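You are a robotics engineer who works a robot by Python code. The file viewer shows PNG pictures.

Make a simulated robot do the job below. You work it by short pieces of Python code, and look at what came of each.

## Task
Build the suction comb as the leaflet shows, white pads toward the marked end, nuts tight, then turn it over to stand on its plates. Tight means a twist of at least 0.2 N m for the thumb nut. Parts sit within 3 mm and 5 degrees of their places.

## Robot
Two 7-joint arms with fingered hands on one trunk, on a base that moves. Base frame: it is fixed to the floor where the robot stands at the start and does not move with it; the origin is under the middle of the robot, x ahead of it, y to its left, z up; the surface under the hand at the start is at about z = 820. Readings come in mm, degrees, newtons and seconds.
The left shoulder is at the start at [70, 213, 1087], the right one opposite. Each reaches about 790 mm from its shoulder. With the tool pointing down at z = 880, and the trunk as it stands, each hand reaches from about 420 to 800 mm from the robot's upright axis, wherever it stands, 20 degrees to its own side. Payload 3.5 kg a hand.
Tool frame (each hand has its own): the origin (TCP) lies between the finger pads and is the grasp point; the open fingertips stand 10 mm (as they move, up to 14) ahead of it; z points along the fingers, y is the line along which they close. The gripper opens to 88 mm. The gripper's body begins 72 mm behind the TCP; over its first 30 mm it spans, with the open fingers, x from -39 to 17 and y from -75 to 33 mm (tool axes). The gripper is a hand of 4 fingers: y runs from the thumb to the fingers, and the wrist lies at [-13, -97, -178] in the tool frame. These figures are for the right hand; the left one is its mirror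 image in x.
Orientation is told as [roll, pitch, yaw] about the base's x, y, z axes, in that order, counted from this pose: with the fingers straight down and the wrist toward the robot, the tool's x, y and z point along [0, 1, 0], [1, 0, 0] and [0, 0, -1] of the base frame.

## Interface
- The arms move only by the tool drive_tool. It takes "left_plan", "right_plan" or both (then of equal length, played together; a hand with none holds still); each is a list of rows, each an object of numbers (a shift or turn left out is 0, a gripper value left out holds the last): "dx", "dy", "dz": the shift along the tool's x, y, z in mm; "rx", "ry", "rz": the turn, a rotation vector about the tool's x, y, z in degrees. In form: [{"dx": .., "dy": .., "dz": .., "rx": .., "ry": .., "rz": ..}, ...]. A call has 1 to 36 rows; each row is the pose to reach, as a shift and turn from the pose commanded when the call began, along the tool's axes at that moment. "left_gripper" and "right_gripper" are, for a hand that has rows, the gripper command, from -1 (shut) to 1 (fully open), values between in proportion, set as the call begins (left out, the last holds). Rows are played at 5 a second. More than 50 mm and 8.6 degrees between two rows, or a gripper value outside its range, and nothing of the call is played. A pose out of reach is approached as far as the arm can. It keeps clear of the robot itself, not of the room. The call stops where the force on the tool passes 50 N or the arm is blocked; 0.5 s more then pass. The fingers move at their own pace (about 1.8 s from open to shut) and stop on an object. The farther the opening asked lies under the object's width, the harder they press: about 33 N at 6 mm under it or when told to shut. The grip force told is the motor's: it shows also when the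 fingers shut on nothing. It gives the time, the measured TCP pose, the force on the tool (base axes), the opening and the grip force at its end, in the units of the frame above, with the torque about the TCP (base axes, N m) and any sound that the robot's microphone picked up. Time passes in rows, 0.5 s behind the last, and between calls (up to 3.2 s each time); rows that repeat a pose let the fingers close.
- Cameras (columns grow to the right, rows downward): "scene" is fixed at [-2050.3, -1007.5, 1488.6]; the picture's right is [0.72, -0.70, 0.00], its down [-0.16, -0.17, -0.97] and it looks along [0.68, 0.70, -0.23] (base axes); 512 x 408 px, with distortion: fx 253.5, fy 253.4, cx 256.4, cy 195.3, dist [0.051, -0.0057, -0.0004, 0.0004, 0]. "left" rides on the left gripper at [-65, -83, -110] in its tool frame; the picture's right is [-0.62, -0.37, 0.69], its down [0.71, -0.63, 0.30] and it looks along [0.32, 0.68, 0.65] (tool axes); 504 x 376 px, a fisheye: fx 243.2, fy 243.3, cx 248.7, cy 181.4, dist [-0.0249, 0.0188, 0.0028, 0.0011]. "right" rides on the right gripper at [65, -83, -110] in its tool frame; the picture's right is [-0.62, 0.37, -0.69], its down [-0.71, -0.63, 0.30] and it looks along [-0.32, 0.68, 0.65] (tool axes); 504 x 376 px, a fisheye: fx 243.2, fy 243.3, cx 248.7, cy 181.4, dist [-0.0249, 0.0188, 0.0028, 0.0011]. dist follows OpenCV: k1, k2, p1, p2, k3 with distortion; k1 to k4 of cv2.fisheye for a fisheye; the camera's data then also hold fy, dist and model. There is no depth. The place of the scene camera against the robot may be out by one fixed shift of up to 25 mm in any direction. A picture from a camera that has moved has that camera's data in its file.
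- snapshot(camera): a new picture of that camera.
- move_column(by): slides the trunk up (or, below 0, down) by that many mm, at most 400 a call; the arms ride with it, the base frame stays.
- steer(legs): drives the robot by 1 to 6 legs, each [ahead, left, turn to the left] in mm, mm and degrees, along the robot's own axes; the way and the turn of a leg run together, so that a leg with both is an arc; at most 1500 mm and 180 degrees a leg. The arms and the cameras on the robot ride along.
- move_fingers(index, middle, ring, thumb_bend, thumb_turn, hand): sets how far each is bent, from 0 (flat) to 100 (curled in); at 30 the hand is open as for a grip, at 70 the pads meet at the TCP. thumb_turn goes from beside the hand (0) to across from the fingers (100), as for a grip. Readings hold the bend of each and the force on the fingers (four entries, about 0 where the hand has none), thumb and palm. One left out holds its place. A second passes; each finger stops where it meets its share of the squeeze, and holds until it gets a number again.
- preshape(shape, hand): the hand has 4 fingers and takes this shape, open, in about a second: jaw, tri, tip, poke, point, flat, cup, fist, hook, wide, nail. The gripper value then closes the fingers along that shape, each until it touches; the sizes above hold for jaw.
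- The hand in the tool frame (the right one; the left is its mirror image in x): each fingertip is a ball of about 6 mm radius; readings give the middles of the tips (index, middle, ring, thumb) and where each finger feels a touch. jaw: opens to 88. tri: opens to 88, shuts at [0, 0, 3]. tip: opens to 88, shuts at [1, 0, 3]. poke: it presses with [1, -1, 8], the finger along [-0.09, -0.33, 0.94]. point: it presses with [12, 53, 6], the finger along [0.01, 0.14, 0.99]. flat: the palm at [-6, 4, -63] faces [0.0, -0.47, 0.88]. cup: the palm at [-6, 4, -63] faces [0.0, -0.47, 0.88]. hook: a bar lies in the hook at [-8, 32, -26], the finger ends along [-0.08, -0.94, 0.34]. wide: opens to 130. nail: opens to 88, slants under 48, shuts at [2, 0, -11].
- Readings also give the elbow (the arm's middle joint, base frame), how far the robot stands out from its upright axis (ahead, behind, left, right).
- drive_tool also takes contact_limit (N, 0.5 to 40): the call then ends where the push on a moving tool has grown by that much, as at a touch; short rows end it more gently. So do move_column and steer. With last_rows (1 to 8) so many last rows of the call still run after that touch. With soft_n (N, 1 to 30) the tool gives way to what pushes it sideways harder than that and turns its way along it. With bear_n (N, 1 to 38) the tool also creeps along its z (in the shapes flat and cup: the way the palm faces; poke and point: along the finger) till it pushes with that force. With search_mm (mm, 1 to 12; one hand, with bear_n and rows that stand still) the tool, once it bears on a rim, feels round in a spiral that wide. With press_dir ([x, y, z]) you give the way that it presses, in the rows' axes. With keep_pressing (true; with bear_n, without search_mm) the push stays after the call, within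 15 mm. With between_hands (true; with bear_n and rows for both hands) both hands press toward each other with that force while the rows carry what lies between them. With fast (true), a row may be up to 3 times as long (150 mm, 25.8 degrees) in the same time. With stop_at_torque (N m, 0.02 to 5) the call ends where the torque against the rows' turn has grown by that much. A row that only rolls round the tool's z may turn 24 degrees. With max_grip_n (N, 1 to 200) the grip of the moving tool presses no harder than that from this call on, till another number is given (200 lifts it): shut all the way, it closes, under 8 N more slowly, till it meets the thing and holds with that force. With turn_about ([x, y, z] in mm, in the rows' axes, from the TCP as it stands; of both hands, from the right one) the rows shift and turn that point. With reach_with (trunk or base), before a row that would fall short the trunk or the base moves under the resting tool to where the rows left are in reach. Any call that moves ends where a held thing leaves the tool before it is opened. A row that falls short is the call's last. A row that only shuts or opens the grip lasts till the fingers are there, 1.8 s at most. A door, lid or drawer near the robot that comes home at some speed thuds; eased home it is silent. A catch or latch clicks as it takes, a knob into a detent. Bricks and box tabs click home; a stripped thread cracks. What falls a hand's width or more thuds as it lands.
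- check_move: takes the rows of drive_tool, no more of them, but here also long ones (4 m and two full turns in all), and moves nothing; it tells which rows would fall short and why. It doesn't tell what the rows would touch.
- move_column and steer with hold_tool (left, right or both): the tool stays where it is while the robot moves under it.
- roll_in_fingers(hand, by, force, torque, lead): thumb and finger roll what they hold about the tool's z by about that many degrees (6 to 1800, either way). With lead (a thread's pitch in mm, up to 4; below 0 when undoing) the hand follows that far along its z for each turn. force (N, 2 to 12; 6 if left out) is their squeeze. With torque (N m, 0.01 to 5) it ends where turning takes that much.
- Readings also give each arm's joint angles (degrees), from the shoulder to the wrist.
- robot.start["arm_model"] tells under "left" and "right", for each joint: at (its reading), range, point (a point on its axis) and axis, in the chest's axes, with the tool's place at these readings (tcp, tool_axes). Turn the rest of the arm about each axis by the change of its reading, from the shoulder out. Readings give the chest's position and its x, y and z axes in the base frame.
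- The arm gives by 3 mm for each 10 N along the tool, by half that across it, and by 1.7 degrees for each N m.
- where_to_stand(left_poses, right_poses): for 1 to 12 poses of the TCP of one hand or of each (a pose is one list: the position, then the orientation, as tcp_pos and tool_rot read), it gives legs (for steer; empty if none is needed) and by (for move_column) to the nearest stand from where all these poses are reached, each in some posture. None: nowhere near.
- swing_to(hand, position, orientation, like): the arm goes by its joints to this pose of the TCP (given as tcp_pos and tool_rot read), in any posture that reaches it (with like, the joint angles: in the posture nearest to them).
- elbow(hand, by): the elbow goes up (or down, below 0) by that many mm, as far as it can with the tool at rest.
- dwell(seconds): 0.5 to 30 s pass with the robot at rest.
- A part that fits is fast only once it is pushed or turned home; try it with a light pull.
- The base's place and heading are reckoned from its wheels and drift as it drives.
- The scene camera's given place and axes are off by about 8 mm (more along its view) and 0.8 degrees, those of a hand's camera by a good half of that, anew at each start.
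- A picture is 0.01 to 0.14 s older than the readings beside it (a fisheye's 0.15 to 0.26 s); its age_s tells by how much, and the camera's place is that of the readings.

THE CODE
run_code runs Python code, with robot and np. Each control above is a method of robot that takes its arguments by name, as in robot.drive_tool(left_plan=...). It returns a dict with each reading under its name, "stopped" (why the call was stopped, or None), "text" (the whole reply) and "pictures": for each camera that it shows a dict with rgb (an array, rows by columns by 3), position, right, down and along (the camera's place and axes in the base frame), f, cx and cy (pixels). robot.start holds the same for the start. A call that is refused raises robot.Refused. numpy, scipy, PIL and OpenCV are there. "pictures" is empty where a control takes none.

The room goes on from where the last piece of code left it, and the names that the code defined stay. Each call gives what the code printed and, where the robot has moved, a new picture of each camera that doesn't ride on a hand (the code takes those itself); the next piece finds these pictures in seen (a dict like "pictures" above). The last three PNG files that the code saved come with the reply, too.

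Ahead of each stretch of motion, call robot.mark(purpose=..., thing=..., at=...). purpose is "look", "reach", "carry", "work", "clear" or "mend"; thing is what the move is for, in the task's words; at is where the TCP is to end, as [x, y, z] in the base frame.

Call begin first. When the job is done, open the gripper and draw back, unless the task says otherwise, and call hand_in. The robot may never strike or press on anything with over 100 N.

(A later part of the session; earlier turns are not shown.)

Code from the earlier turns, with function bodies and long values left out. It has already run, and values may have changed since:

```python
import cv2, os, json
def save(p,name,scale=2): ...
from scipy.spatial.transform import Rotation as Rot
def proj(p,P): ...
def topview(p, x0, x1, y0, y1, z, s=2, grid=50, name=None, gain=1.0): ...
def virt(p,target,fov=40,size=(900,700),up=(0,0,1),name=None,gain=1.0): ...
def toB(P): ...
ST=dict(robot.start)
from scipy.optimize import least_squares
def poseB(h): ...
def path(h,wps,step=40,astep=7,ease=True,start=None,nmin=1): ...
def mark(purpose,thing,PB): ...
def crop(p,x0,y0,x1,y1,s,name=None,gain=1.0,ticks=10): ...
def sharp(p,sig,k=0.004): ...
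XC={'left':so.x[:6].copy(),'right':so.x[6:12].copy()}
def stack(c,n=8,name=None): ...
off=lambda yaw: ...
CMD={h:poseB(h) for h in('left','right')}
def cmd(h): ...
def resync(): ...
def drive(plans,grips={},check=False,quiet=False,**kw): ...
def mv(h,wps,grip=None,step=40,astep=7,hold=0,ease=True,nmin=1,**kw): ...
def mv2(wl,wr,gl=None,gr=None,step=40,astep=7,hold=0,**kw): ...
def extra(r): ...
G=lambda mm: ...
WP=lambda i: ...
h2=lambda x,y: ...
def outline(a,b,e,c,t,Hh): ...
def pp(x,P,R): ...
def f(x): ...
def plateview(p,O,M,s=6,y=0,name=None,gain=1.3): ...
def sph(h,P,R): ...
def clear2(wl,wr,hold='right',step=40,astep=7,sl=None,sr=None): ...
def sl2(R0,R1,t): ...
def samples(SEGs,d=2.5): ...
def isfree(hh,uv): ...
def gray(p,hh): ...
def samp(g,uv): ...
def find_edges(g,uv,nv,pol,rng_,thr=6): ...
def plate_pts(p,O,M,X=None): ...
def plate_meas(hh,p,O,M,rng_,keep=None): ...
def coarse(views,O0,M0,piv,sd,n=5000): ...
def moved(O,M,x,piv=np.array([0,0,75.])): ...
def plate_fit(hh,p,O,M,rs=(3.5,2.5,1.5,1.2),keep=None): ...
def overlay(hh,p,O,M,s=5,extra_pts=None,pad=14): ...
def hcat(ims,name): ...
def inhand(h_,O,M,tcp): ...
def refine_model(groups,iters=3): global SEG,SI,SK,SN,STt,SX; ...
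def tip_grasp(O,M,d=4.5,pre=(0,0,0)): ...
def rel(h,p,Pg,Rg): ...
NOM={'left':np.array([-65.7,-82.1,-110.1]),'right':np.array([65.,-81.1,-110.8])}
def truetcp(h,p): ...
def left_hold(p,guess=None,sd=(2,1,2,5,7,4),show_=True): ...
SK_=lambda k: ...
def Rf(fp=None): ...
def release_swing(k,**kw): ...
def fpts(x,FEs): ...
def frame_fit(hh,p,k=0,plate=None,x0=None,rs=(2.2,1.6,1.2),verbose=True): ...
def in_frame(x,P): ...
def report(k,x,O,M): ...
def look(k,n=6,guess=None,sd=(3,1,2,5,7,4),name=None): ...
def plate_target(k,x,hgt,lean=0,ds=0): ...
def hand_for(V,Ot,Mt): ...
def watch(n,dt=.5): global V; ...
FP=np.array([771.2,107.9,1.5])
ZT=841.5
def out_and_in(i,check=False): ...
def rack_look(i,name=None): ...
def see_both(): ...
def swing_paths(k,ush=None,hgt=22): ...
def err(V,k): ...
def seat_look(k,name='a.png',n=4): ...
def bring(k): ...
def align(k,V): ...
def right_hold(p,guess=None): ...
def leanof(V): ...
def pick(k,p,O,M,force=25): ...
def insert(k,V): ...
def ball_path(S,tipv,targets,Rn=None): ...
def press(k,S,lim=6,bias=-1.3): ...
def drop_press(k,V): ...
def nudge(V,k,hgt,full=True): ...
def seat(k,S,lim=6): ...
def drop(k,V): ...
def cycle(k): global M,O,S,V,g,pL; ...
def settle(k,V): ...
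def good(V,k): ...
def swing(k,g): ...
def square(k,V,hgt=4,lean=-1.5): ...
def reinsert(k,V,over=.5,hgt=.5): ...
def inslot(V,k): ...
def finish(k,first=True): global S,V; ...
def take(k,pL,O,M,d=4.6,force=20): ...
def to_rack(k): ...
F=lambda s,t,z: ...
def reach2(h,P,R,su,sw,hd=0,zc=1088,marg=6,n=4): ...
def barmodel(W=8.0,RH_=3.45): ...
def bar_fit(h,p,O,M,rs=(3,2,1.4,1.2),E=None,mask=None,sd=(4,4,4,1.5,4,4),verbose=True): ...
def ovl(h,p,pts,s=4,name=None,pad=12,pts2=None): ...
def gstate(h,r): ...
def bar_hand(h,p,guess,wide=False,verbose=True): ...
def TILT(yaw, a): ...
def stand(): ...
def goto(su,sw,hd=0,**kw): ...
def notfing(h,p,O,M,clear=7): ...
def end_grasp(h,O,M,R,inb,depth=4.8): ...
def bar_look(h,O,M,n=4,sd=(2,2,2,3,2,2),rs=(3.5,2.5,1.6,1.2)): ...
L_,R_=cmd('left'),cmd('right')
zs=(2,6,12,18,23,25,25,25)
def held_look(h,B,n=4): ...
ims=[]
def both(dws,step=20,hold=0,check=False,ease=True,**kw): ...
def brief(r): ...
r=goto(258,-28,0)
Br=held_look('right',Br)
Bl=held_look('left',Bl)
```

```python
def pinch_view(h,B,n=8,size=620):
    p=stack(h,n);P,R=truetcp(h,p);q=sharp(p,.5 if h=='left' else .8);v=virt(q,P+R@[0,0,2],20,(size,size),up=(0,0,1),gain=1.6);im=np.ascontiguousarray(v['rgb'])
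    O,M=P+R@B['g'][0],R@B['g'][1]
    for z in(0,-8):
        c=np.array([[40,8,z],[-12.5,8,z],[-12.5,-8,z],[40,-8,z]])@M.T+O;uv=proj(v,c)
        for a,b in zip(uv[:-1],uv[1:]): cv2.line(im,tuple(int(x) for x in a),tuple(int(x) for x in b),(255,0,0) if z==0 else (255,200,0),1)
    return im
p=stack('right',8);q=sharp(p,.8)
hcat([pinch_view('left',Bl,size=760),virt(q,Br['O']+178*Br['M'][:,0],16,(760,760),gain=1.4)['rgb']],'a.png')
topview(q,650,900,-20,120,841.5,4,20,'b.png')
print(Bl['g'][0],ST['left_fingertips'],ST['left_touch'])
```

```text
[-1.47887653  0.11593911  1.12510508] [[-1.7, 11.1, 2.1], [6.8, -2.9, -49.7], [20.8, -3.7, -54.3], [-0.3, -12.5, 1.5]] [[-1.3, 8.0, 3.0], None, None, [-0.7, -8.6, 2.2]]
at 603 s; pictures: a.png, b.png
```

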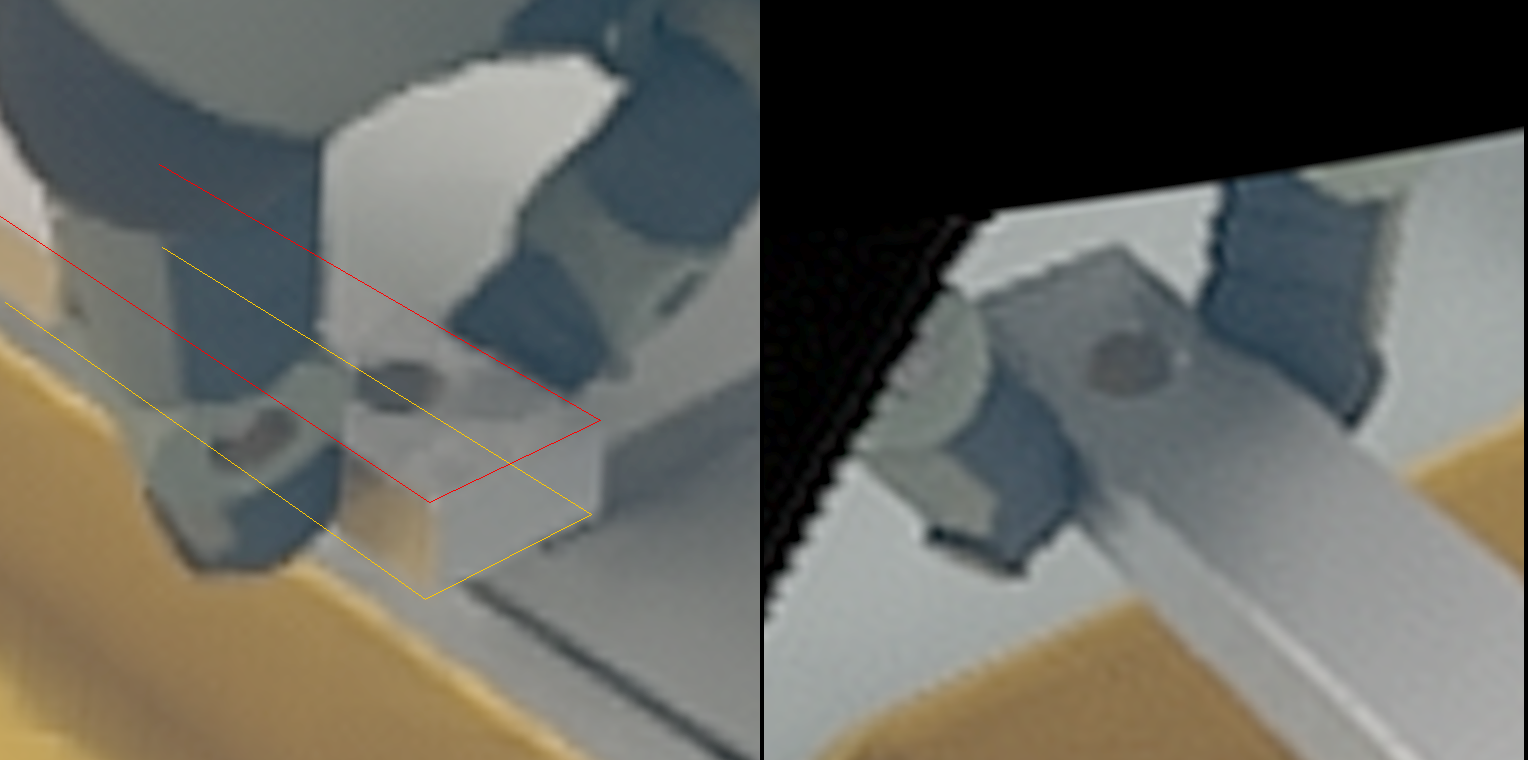

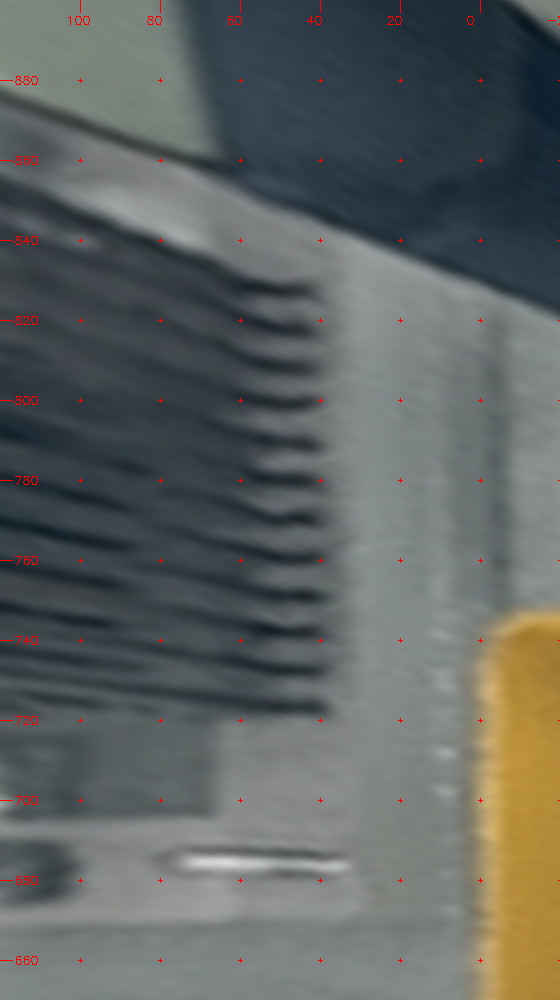

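```python
gR=(np.array([1.4,-1.2,-1.3]),Br['g'][1]);gL0=np.array([-4.0,-.8,-1.6])
c0=Br['O']+90*Br['M'][:,0];c1=F(0,-73,880)+[2.5,-9,0];d=c1-c0;print(d.round(1))
CL=cmd('left');
def both(dws,step=20,hold=0,check=False,ease=True,dl=(0,0,0),dr=(0,0,0),**kw):
    L_,R_=cmd('left'),cmd('right');c=(L_[0]+R_[0])/2
    wps=[(c+np.array(d[:3],float),Rot.from_euler('z',d[3] if len(d)>3 else 0,degrees=True).as_matrix()) for d in dws]
    ps=path('left',wps,step,2,ease,(c,np.eye(3)));n=len(ps);ps+=[ps[-1]]*hold
    pl={h:[(P+Q@(X[0]-c)+np.array(e)*min(1,(j+1)/min(n,3)),Q@X[1]) for j,(P,Q) in enumerate(ps)] for h,X,e in(('left',L_,dl),('right',R_,dr))}
    return drive(pl,check=check,quiet=True,**kw)
W=[(d[0]*.45,d[1]-95,-8,1),(d[0]-6,d[1]-42,-20,2),(d[0],d[1]-16,d[2]+5,2.1),(*d,2.1)]
assert both(W,step=24,check=True)
mark('carry','the first bar',F(90,-73,880))
r=both(W,step=24,hold=3,dl=(.8,0,0),dr=(-.8,0,0));brief(r)
pr=stack('right',8,'r_barhov');pl_=stack('left',8,'l_barhov')
save(sharp(pr,.8),'a.png',3);save(sharp(pl_,.5),'b.png',3)
```

```text
[129.9 273.3 -35.5]
every row is in reach
None [('left', [-1.3, -0.1, -0.9], 8.1, 11.8), ('right', [1.6, -0.2, -1.0], 8.1, 11.0)] 607.3
at 607 s; pictures: scene, a.png, b.png
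```

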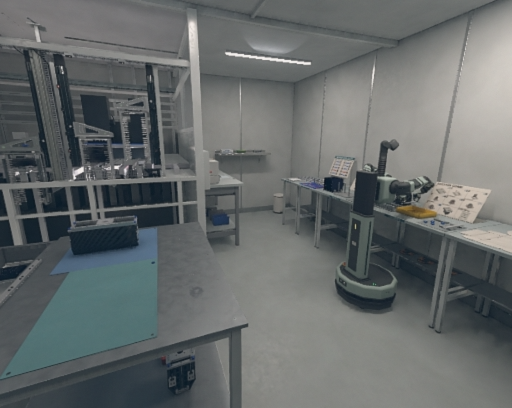

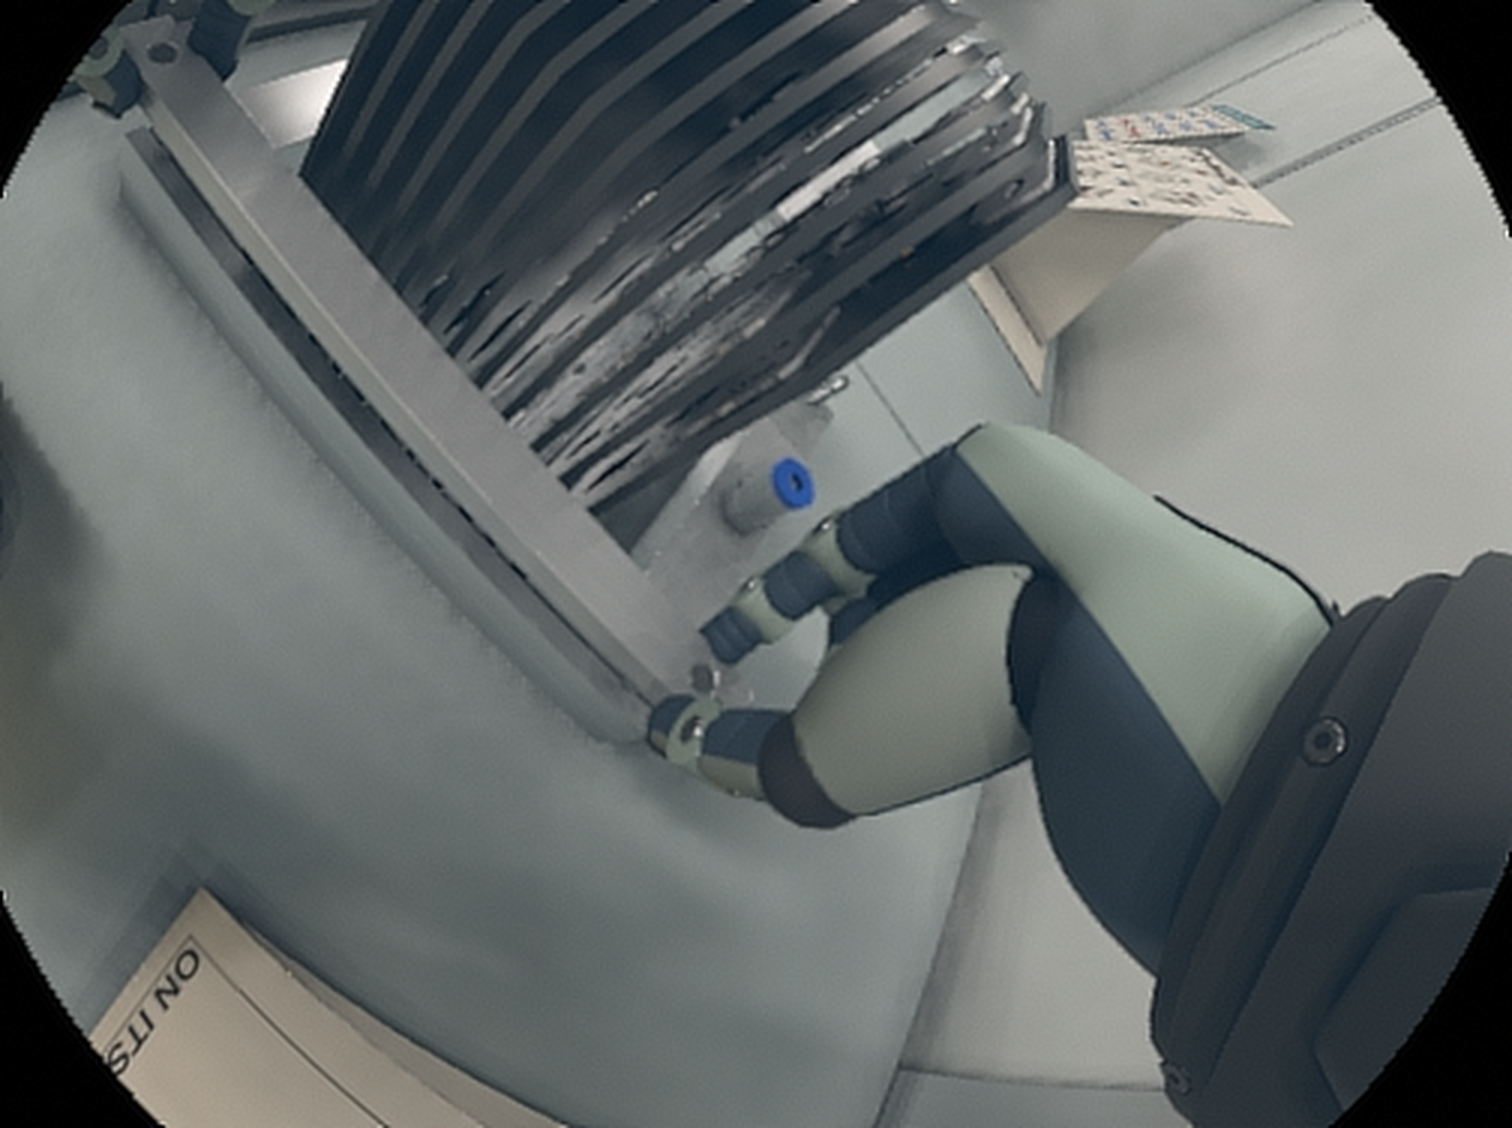

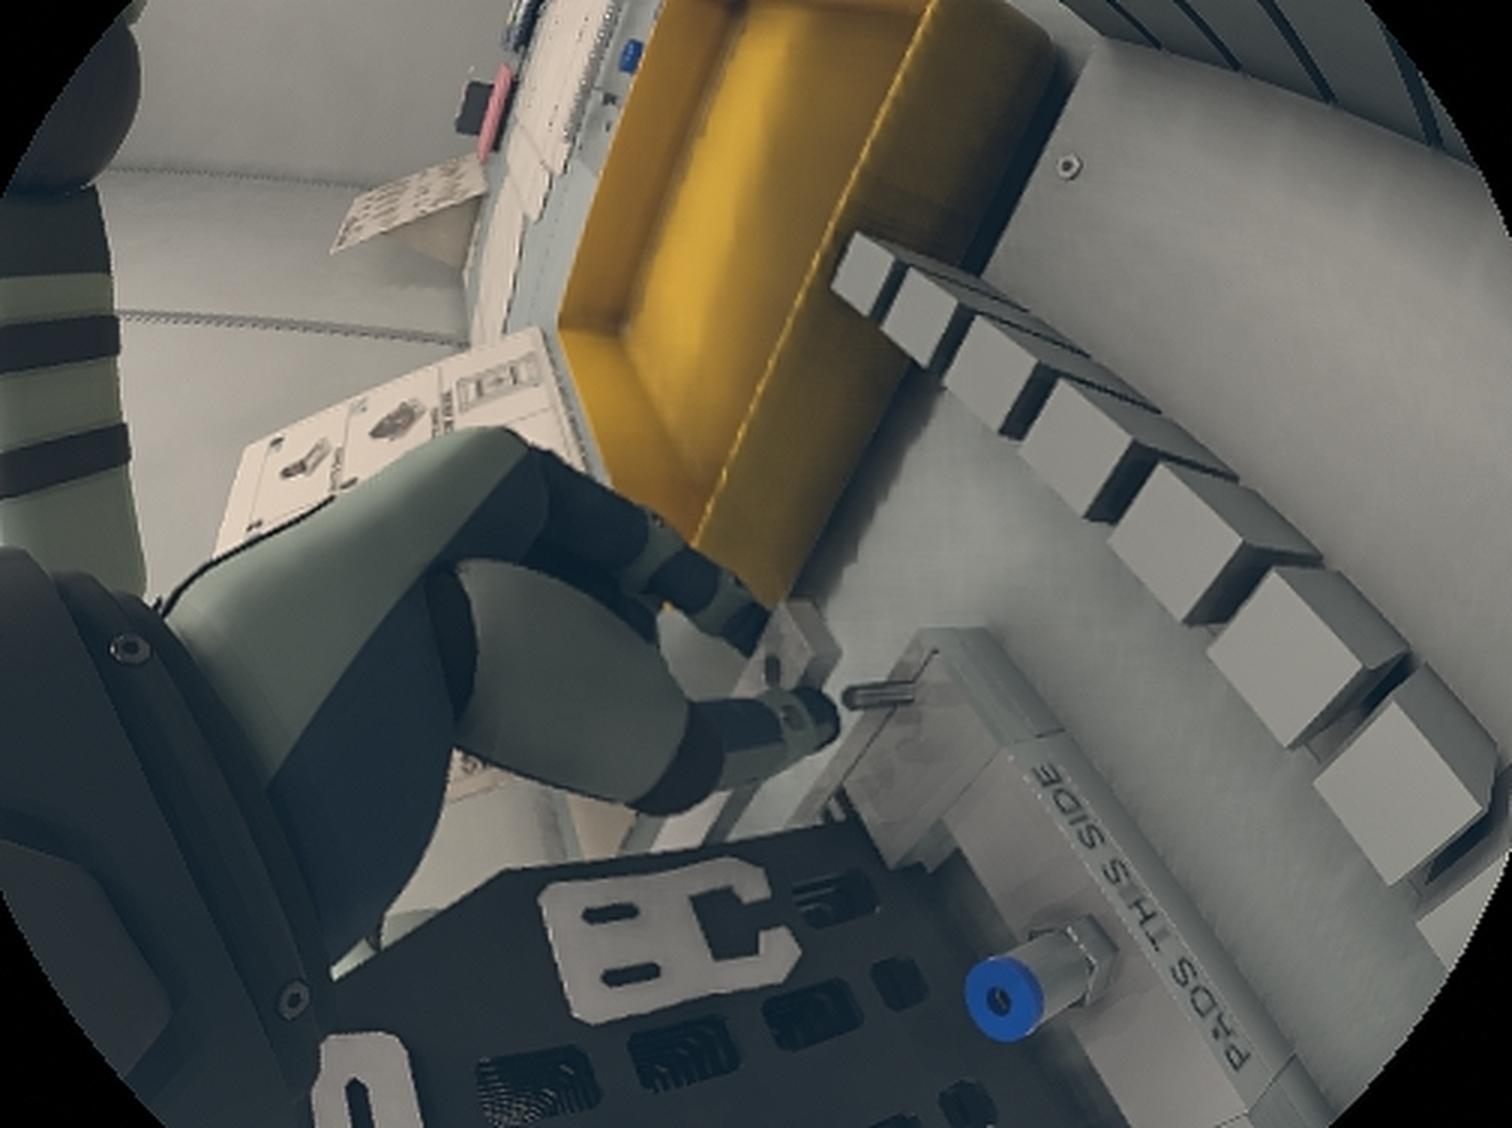

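```python
def seg(a,b,n,pol=0,step=4,tag=0):
    a,b=np.array(a,float),np.array(b,float);L=np.linalg.norm(b-a);t=(b-a)/L
    return [(*(a+t*x),*t,*n,pol,tag) for x in np.arange(step/2,L,step)]
def ring(c,r,pol,n=20,tag=0):
    return [(c[0]+r*np.cos(a),c[1]+r*np.sin(a),c[2],-np.sin(a),np.cos(a),0,np.cos(a),np.sin(a),0,pol,tag) for a in np.linspace(0,2*np.pi,n,endpoint=False)]
def FM(x):
    return np.array([x[0],x[1],x[3]]),Rot.from_euler('z',x[2],degrees=True).as_matrix()
def wire(h,p,x,name=None,s=4,box=None,extra=None):
    O,M=FM(x);L=[]
    for z in(0,-22): L+=[[(-105,-80.3,z),(105,-80.3,z)],[(-105,80.3,z),(105,80.3,z)],[(-105,-80.3,z),(-105,80.3,z)],[(105,-80.3,z),(105,80.3,z)]]
    for a in(-1,1):
        L+=[[(79*a,-45.3,0),(79*a,45.3,0)],[(-79,45.3*a,0),(79,45.3*a,0)]]
        for b in(-1,1): L+=[[(105*a,80.3*b,0),(105*a,80.3*b,-22)],[(90*a,73*b,0),(90*a,73*b,20)]]
        for k_ in range(12): L+=[[(SK_(k_)-.4+e,62*a,0),(SK_(k_)-.4+e,62*a,90)] for e in(-1.5,1.5)]
    pts=np.vstack([np.linspace(a,b,max(3,int(np.linalg.norm(np.subtract(a,b))/3))) for a,b in L]+[np.array(ring((92.2*a,0,27.5),8,0))[:,:3] for a in(-1,1)])
    x0,y0,x1,y1=box;im=crop(sharp(p,.7 if h=='right' else .45,.015),x0,y0,x1,y1,s,gain=1.5,ticks=20)
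    for a in proj(p,pts@M.T+O): cv2.circle(im,(int(round((a[0]-x0)*s)),int(round((a[1]-y0)*s))),1,(255,0,0),-1)
    if extra is not None:
        for a in proj(p,extra): cv2.circle(im,(int(round((a[0]-x0)*s)),int(round((a[1]-y0)*s))),1,(0,255,0),-1)
    if name: hcat([im],name)
    return im
x0=np.r_[FP,ZT]+[2.5,0,0,0]
wire('right',pr,x0,'a.png',5,(20,0,300,260));wire('left',pl_,x0,'b.png',6,(230,180,440,376));print(XC, NOM)
```

```text
{'left': array([-0.59433124, -3.99210753,  1.08582027, -0.3224153 ,  0.01803371,  0.43967308]), 'right': array([-0.96117873, -0.35040969, -3.05713623,  0.03479597,  0.14246274,  0.12914178])} {'left': array([ -65.7,  -82.1, -110.1]), 'right': array([  65. ,  -81.1, -110.8])}
at 607 s; pictures: a.png, b.png
```

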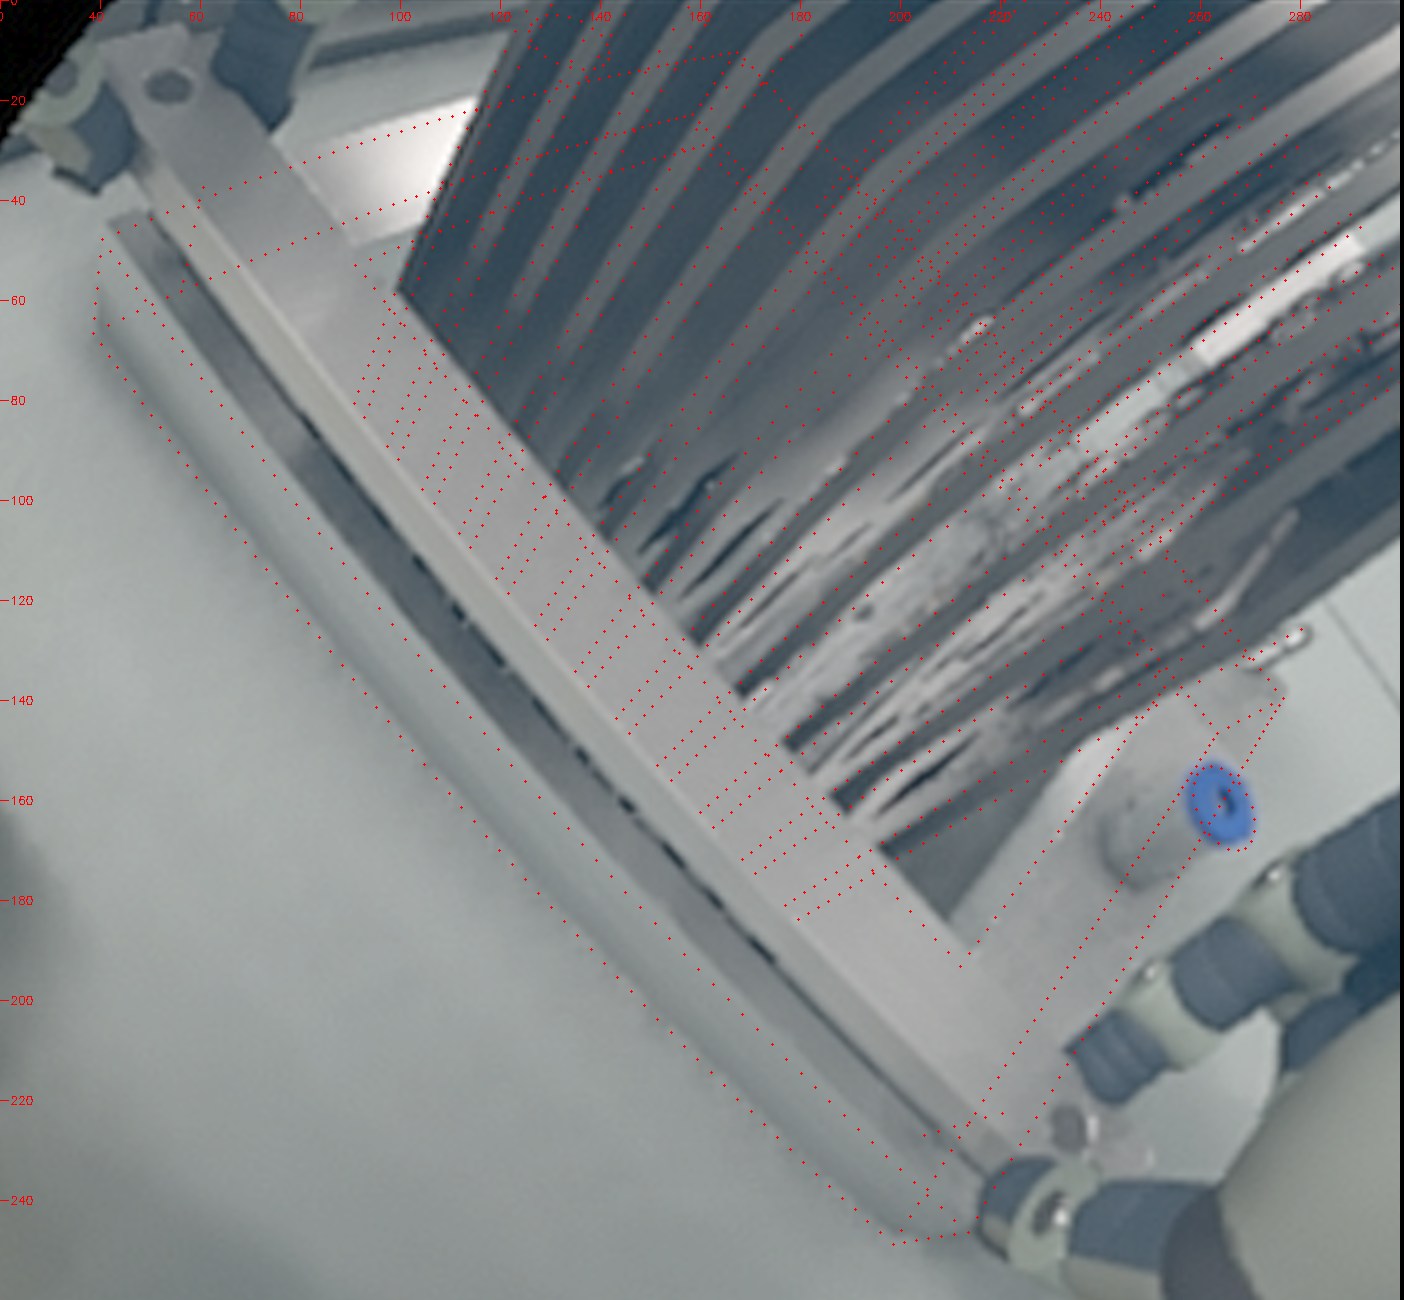

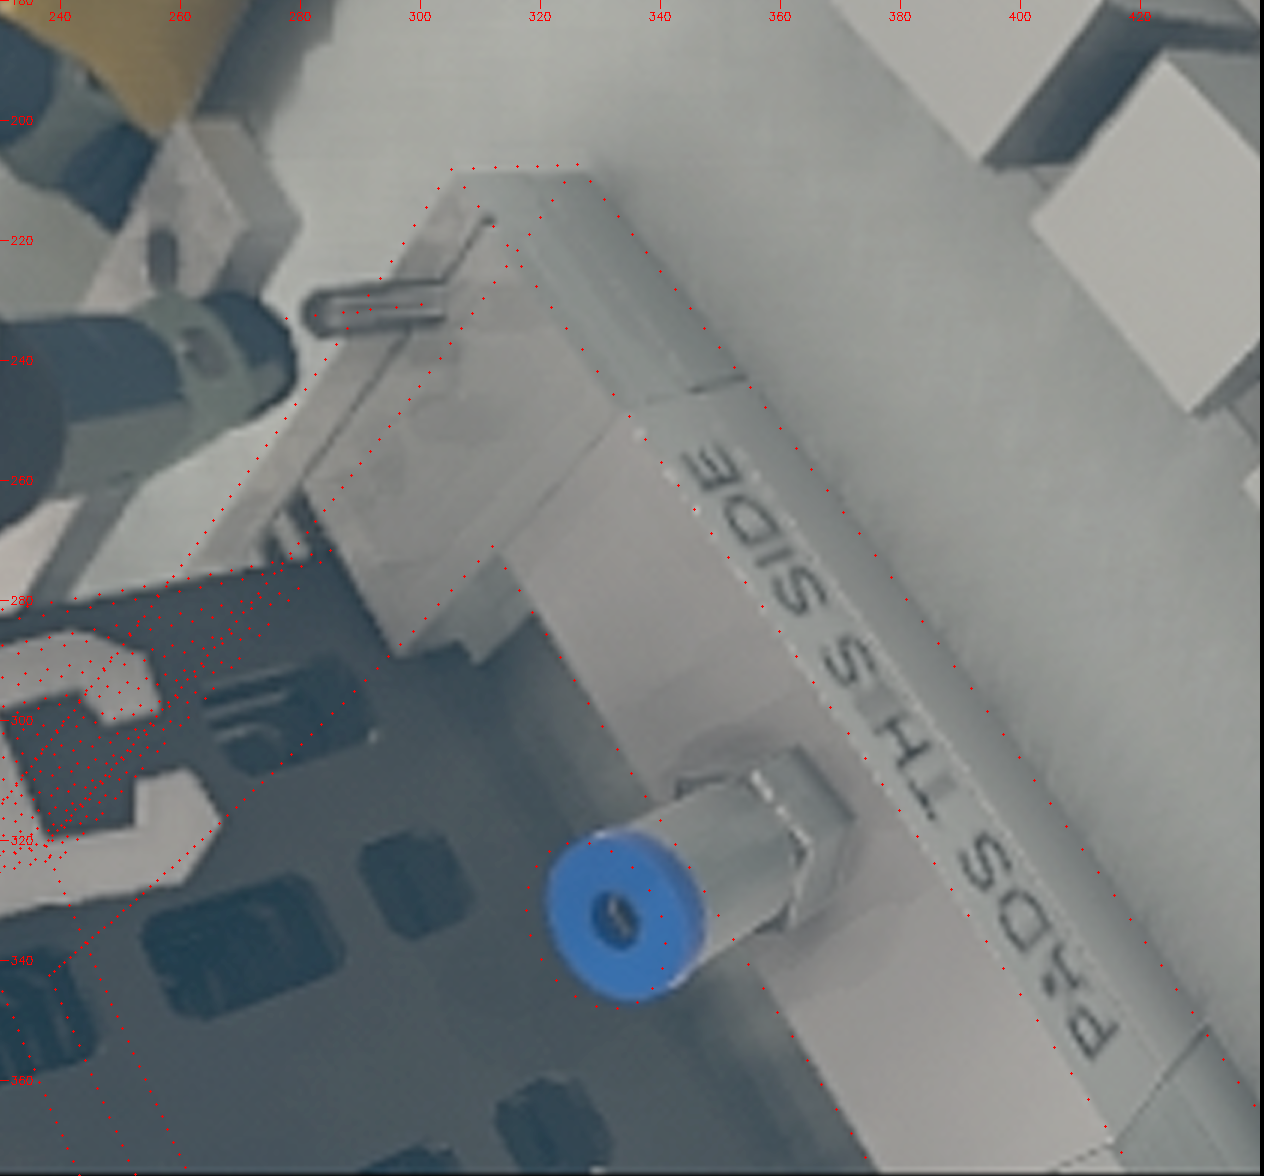

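```python
def efit(h,p,O,M,E,rs=(3.5,2.5,1.6,1.2),sd=(3,3,3,.6,.6,1),mask=None,thr=3,prior=None):
    """E rows: point, tangent, rough normal, polarity (+1: brighter along the normal), tag; tags >=100 are upright cylinders of radius tag/100"""
    E=np.array(E,float);g=gray(p,h);O0,M0=O.copy(),M.copy();x=np.zeros(6)
    mvd=lambda x:(O0+M0@x[:3],M0@Rot.from_rotvec(np.radians(x[3:])).as_matrix())
    cyl=E[:,10]>=100;Q=E[:,:3].copy();Nn=E[:,6:9].copy()
    if cyl.any():
        c=(p['position']-O)@M;v=Q[cyl]-c;v[:,2]=0;v/=np.linalg.norm(v,axis=1)[:,None];n=np.c_[-v[:,1],v[:,0],0*v[:,0]]*E[cyl,6:7];Q[cyl]+=n*E[cyl,10:11]/100;Nn[cyl]=n
    for rg_ in rs:
        O,M=mvd(x);P=Q@M.T+O;uv=proj(p,P);tv=proj(p,P+.3*E[:,3:6]@M.T)-uv
        nv=np.stack([tv[:,1],-tv[:,0]],1);nv/=np.linalg.norm(nv,axis=1)[:,None];nv*=np.sign(((proj(p,P+.3*Nn@M.T)-uv)*nv).sum(1))[:,None]
        t,ok,b=find_edges(g,uv,nv,E[:,9],rg_,thr);ok&=(np.hypot(uv[:,0]-p['cx'],uv[:,1]-p['cy'])<268)&(uv[:,1]>3)&(uv[:,0]>3)&(uv[:,0]<500)&(uv[:,1]<372)
        if mask is not None: ok&=mask(E,uv)
        tg=uv+t[:,None]*nv
        def f(y):
            o,m=mvd(y);return np.r_[((proj(p,Q[ok]@m.T+o)-tg[ok])*nv[ok]).sum(1)/.3,y/np.array(sd)]
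        so=least_squares(f,x,loss='cauchy',f_scale=1.5);x=so.x
    O,M=mvd(x);res=so.fun[:-6]*.3;tags=E[ok,10]
    return O,M,Q[ok]@M.T+O,{int(t_):(int((tags==t_).sum()),round(float(np.median(res[tags==t_])),2)) for t_ in np.unique(tags)}
def stud(s,t,h0=2,h1=17,r=2.9): return [(s,t,z,0,0,1,sg,0,0,1,r*100) for z in np.arange(h0,h1,1.5) for sg in(-1,1)]
def barmask(p,O,M,grow=3):
    c=np.array([[x,y,z] for x in np.linspace(-12.5,192.5,24) for y in(-8,8) for z in(0,-8)])@M.T+O;uv=proj(p,c).reshape(24,4,2);m=np.zeros((376,504),np.uint8)
    for j in range(23): cv2.fillConvexPoly(m,cv2.convexHull(uv[j:j+2].reshape(-1,2).round().astype(np.int32)),1)
    return cv2.dilate(m,np.ones((grow,grow),np.uint8))
def Efar(sd):   # sd=-1 right rail, +1 left rail; seen by the hand at the far end
    E=seg((-100,80.3*sd,0),(85,80.3*sd,0),(0,sd,0),0,4,1)+seg((-105,80.3*sd,-2),(-105,80.3*sd,-20),(-1,0,0),0,3,2)+seg((79,45*sd,0),(79,-20*sd,0),(1,0,0),0,4,3)+seg((-105,80*sd,0),(-105,73*sd,0),(-1,0,0),0,2,6)
    for k_ in range(12):
        for e in(-1,1): E+=seg((SK_(k_)-.2+1.5*e,62*sd,30),(SK_(k_)-.2+1.5*e,62*sd,88),(e,0,0),0,9,10+(e>0))
    return E+ring((92.2,0,26.6),7.4,1,20,4)
def Enear(sd):
    return seg((-103,80.3*sd,0),(-50,80.3*sd,0),(0,sd,0),0,3,1)+seg((-105,80.3*sd,-2),(-105,80.3*sd,-20),(0,sd,0),0,3,2)+seg((-79,38*sd,0),(-79,10*sd,0),(-1,0,0),1,3,3)+seg((-79,-12*sd,0),(-79,-35*sd,0),(-1,0,0),1,3,3)+ring((-92.2,0,26.6),7.4,1,20,4)+seg((SK_(11)-1.7,62*sd,6),(SK_(11)-1.7,62*sd,80),(0,sd,0),1,5,5)+seg((-105,78*sd,0),(-105,-50*sd,0),(-1,0,0),0,4,6)+seg((-55.1,46*sd,0),(-55.1,70*sd,0),(-1,0,0),1,3,7)+stud(-90,73*sd)
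def look_far(h,p,gB,x0,sd,withstud=False):
    P,R=truetcp(h,p);nf=notfing(h,p,None,None)
    O,M,pb=bar_fit(h,p,P+R@gB[0],R@gB[1],rs=(4,2.5,1.6,1.2),mask=lambda E,uv:(E[:,6]!=0)&((E[:,0]>90)|(E[:,1]*(R.T@(R@gB[1])[:,1])[1]>-1.5))|((E[:,0]>14)&(E[:,0]<160)),sd=(2,2,2,4,2,2));m=barmask(p,O,M)
    Of,Mf,pf,res=efit(h,p,*x0,Efar(sd)+(stud(90,73*sd,1,11) if withstud else []),mask=lambda E,uv:(m[np.clip(uv[:,1].round().astype(int),0,375),np.clip(uv[:,0].round().astype(int),0,503)]==0));print(res)
    far=Mf.T@(O-8*M[:,2]-Of)-[90,73*sd,20];near=Mf.T@(O+180*M[:,0]-8*M[:,2]-Of)-[-90,73*sd,20];print('frame',Of.round(1),np.degrees(Rot.from_matrix(Mf).as_rotvec()).round(2),'far hole - stud tip',far.round(2),'near',near.round(2))
    return dict(p=p,O=O,M=M,pb=pb,pf=pf,F=(Of,Mf),far=far,near=near,g=(R.T@(O-P),R.T@M))
A=look_far('right',pr,Br['g'],FM(x0+[0,1.5,0,0]),-1);ovl('right',pr,A['pb'],4,'a.png',pts2=A['pf'])
Ofl,Mfl,pf,res=efit('left',pl_,*FM(x0),Enear(-1),mask=notfing('left',pl_,None,None,3) if 0 else None);print(res,Ofl.round(1),np.degrees(Rot.from_matrix(Mfl).as_rotvec()).round(2));ovl('left',pl_,pf,5,'b.png')
```

```text
bar fit 101 0.13 holes [865.5  29.4 881.5] [685.6  23.1 883. ] roll 0.5
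{1: (46, 0.02), 2: (2, -0.18), 3: (12, 0.07), 4: (4, 0.09), 6: (3, 0.1), 10: (60, -0.19), 11: (61, -0.08)}
frame [773.  108.2 845.6] [0.44 0.   1.53] far hole - stud tip [ 0.27 -8.15  8.51] near [ 0.28 -9.64 10.04]
{1: (11, 0.28), 2: (6, 0.49), 3: (17, -0.31), 4: (1, 0.07), 5: (15, 0.1), 6: (26, 0.03), 7: (8, 0.24), 290: (20, -0.15)} [774.4 108.1 838.7] [0.56 1.19 2.68]
at 607 s; pictures: a.png, b.png
```

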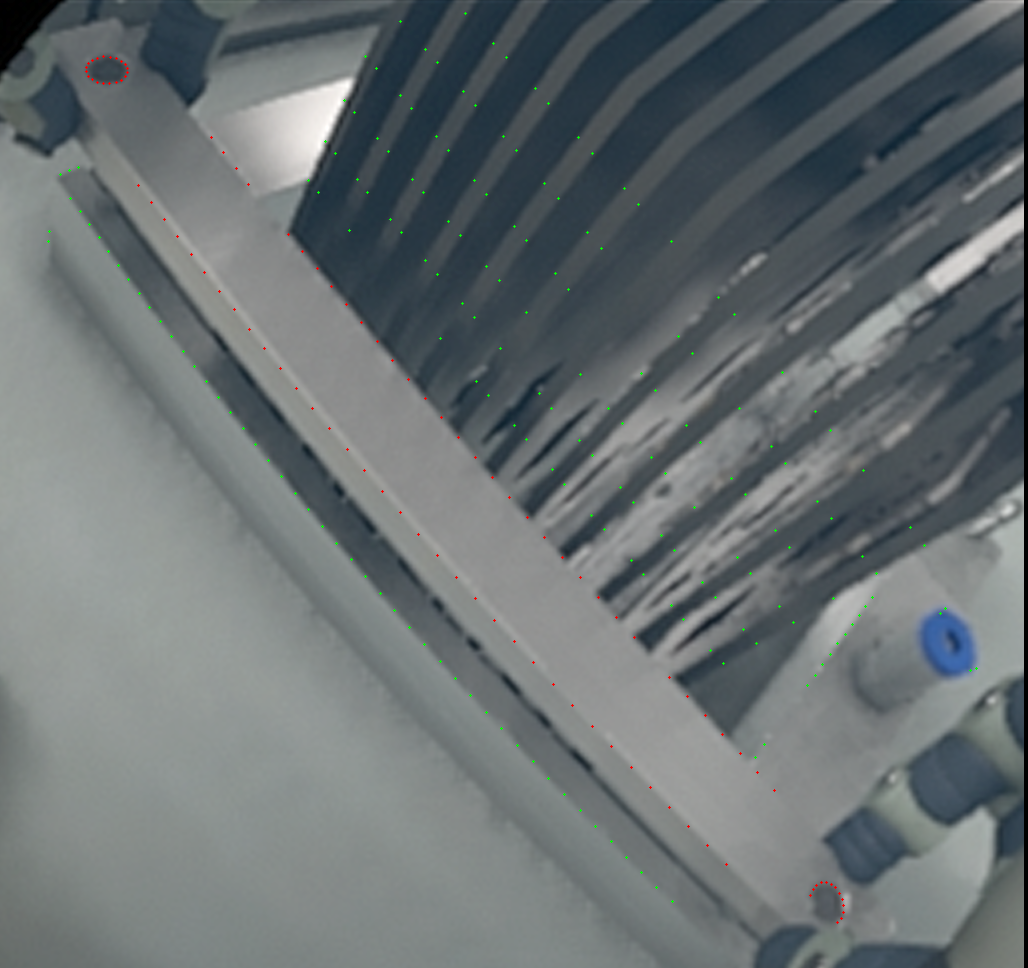

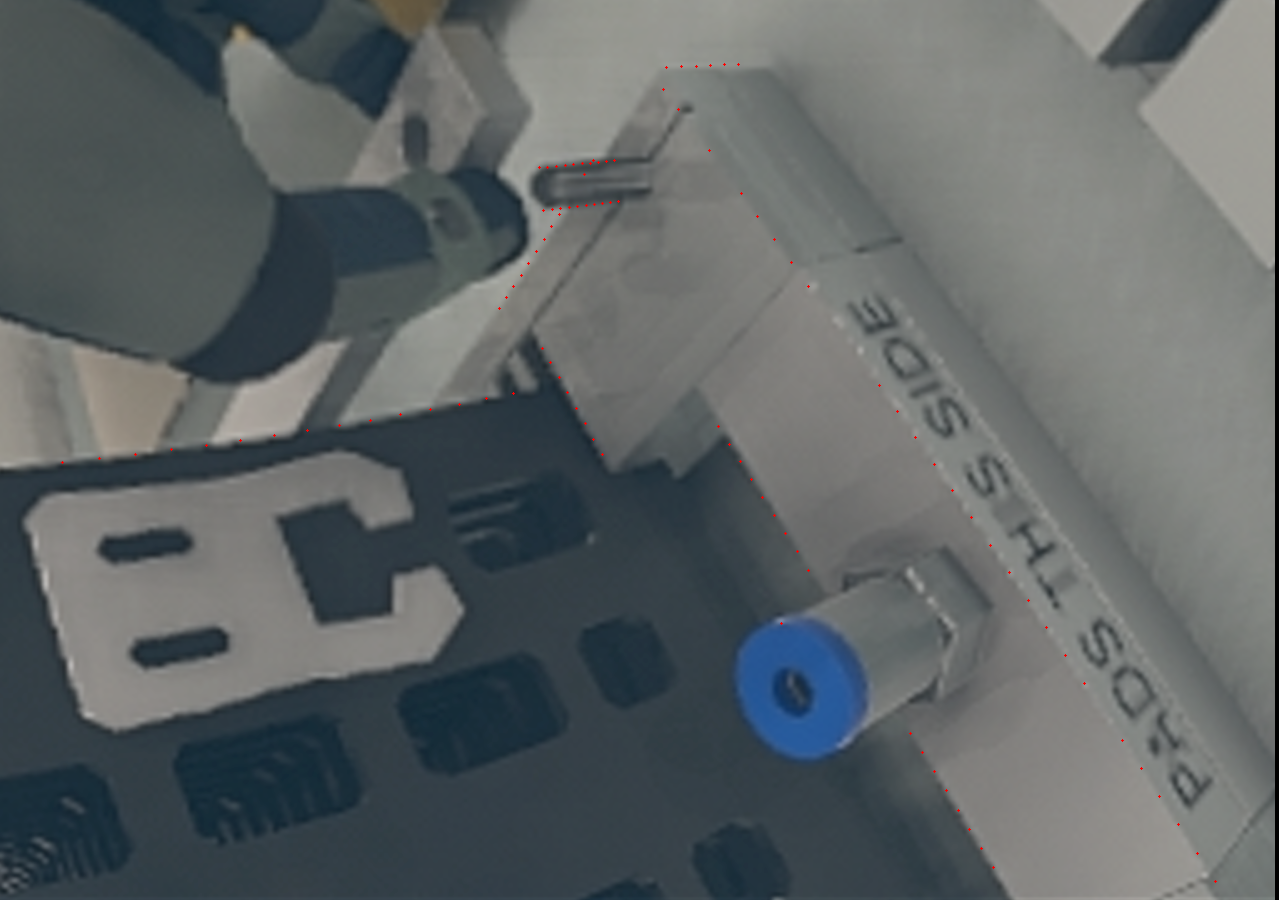

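```python
def shift2(dfar,dnear,Mf,hf='right',n=2,hold=3,**kw):
    hn='left' if hf=='right' else 'right';X={hf:cmd(hf),hn:cmd(hn)};D={hf:Mf@np.array(dfar,float),hn:Mf@np.array(dnear,float)}
    return drive({h:[(X[h][0]+D[h]*(j+1)/n,X[h][1]) for j in range(n)]+[(X[h][0]+D[h],X[h][1])]*hold for h in X},quiet=True,**kw)
Mf0=FM(x0)[1]
r=shift2([-.27+.5,8.15,-5.5],[-.27-.5,9.64,-7],Mf0,n=3);brief(r)
def holefit(h,p,O,M):
    Oh,Mh,ph,res=efit(h,p,O,M,ring((0,0,0),3.45,1,28,1),rs=(3,2,1.4),sd=(3,3,.01,.01,.01,.01),thr=2);return Oh,ph
def look_near(h,p,gB,F0,sd):
    P,R=truetcp(h,p);Oh,ph=holefit(h,p,P+R@gB[0],R@gB[1])
    Of,Mf,pf,res=efit(h,p,*F0,Enear(sd),sd=(3,3,2,.3,.3,.4),mask=notfing(h,p,None,None,3) if 0 else None)
    Os,Ms,ps_,rs=efit(h,p,Of,Mf,stud(-90,73*sd,1,15),sd=(2,2,.01,.01,.01,.01),rs=(2,1.4));tip=Os+Ms@[-90,73*sd,20]
    d=Mf.T@(Oh-[0,0,8]-tip);v=Mf.T@(tip-p['position']);v[2]=0;v/=np.linalg.norm(v);n=np.array([-v[1],v[0],0])
    print('near: hole - stud tip',d.round(2),'across the view',round(float(d@n),2),'dir',n.round(2),'frame',Of.round(1),rs)
    return dict(p=p,d=d,n=n,F=(Of,Mf),pts=ph,pf=np.vstack([pf,ps_]),hole=Oh)
pr=stack('right',6);pl_=stack('left',6)
A=look_far('right',pr,A['g'],A['F'],-1)
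gL=(gL0,Bl['g'][1]);N_=look_near('left',pl_,gL,FM(x0-[0,0,0,1]),-1)
hcat([ovl('right',pr,A['pb'],4,pts2=A['pf'])],'a.png');ovl('left',pl_,N_['pts'],5,'b.png',pts2=N_['pf'])
hcat([virt(sharp(pr,.8),A['O']-[0,0,16],22,(800,800),gain=1.5)['rgb'],virt(sharp(pl_,.5),N_['hole']-[0,0,16],22,(800,800),gain=1.5)['rgb']],'c.png')
```

```text
None [('left', [-1.0, 0.3, 0.7], 8.0, 11.8), ('right', [0.9, -0.3, -0.2], 8.1, 11.1)] 608.5
bar fit 100 0.16 holes [864.9  37.3 875.3] [685.   33.2 874.4] roll 0.6
{1: (40, 0.03), 2: (1, 0.05), 3: (13, 0.06), 4: (4, 0.18), 6: (3, 0.48), 10: (60, -0.16), 11: (60, -0.1)}
frame [773.9 109.7 844.8] [0.42 0.03 1.51] far hole - stud tip [-0.88 -1.76  3.04] near [-0.87 -1.06  2.09]
near: hole - stud tip [-7.02  5.08  3.12] across the view -0.78 dir [0.66 0.75 0.  ] frame [775.8 107.2 840.5] {290: (18, 0.04)}
at 609 s; pictures: scene, a.png, b.png, c.png
```

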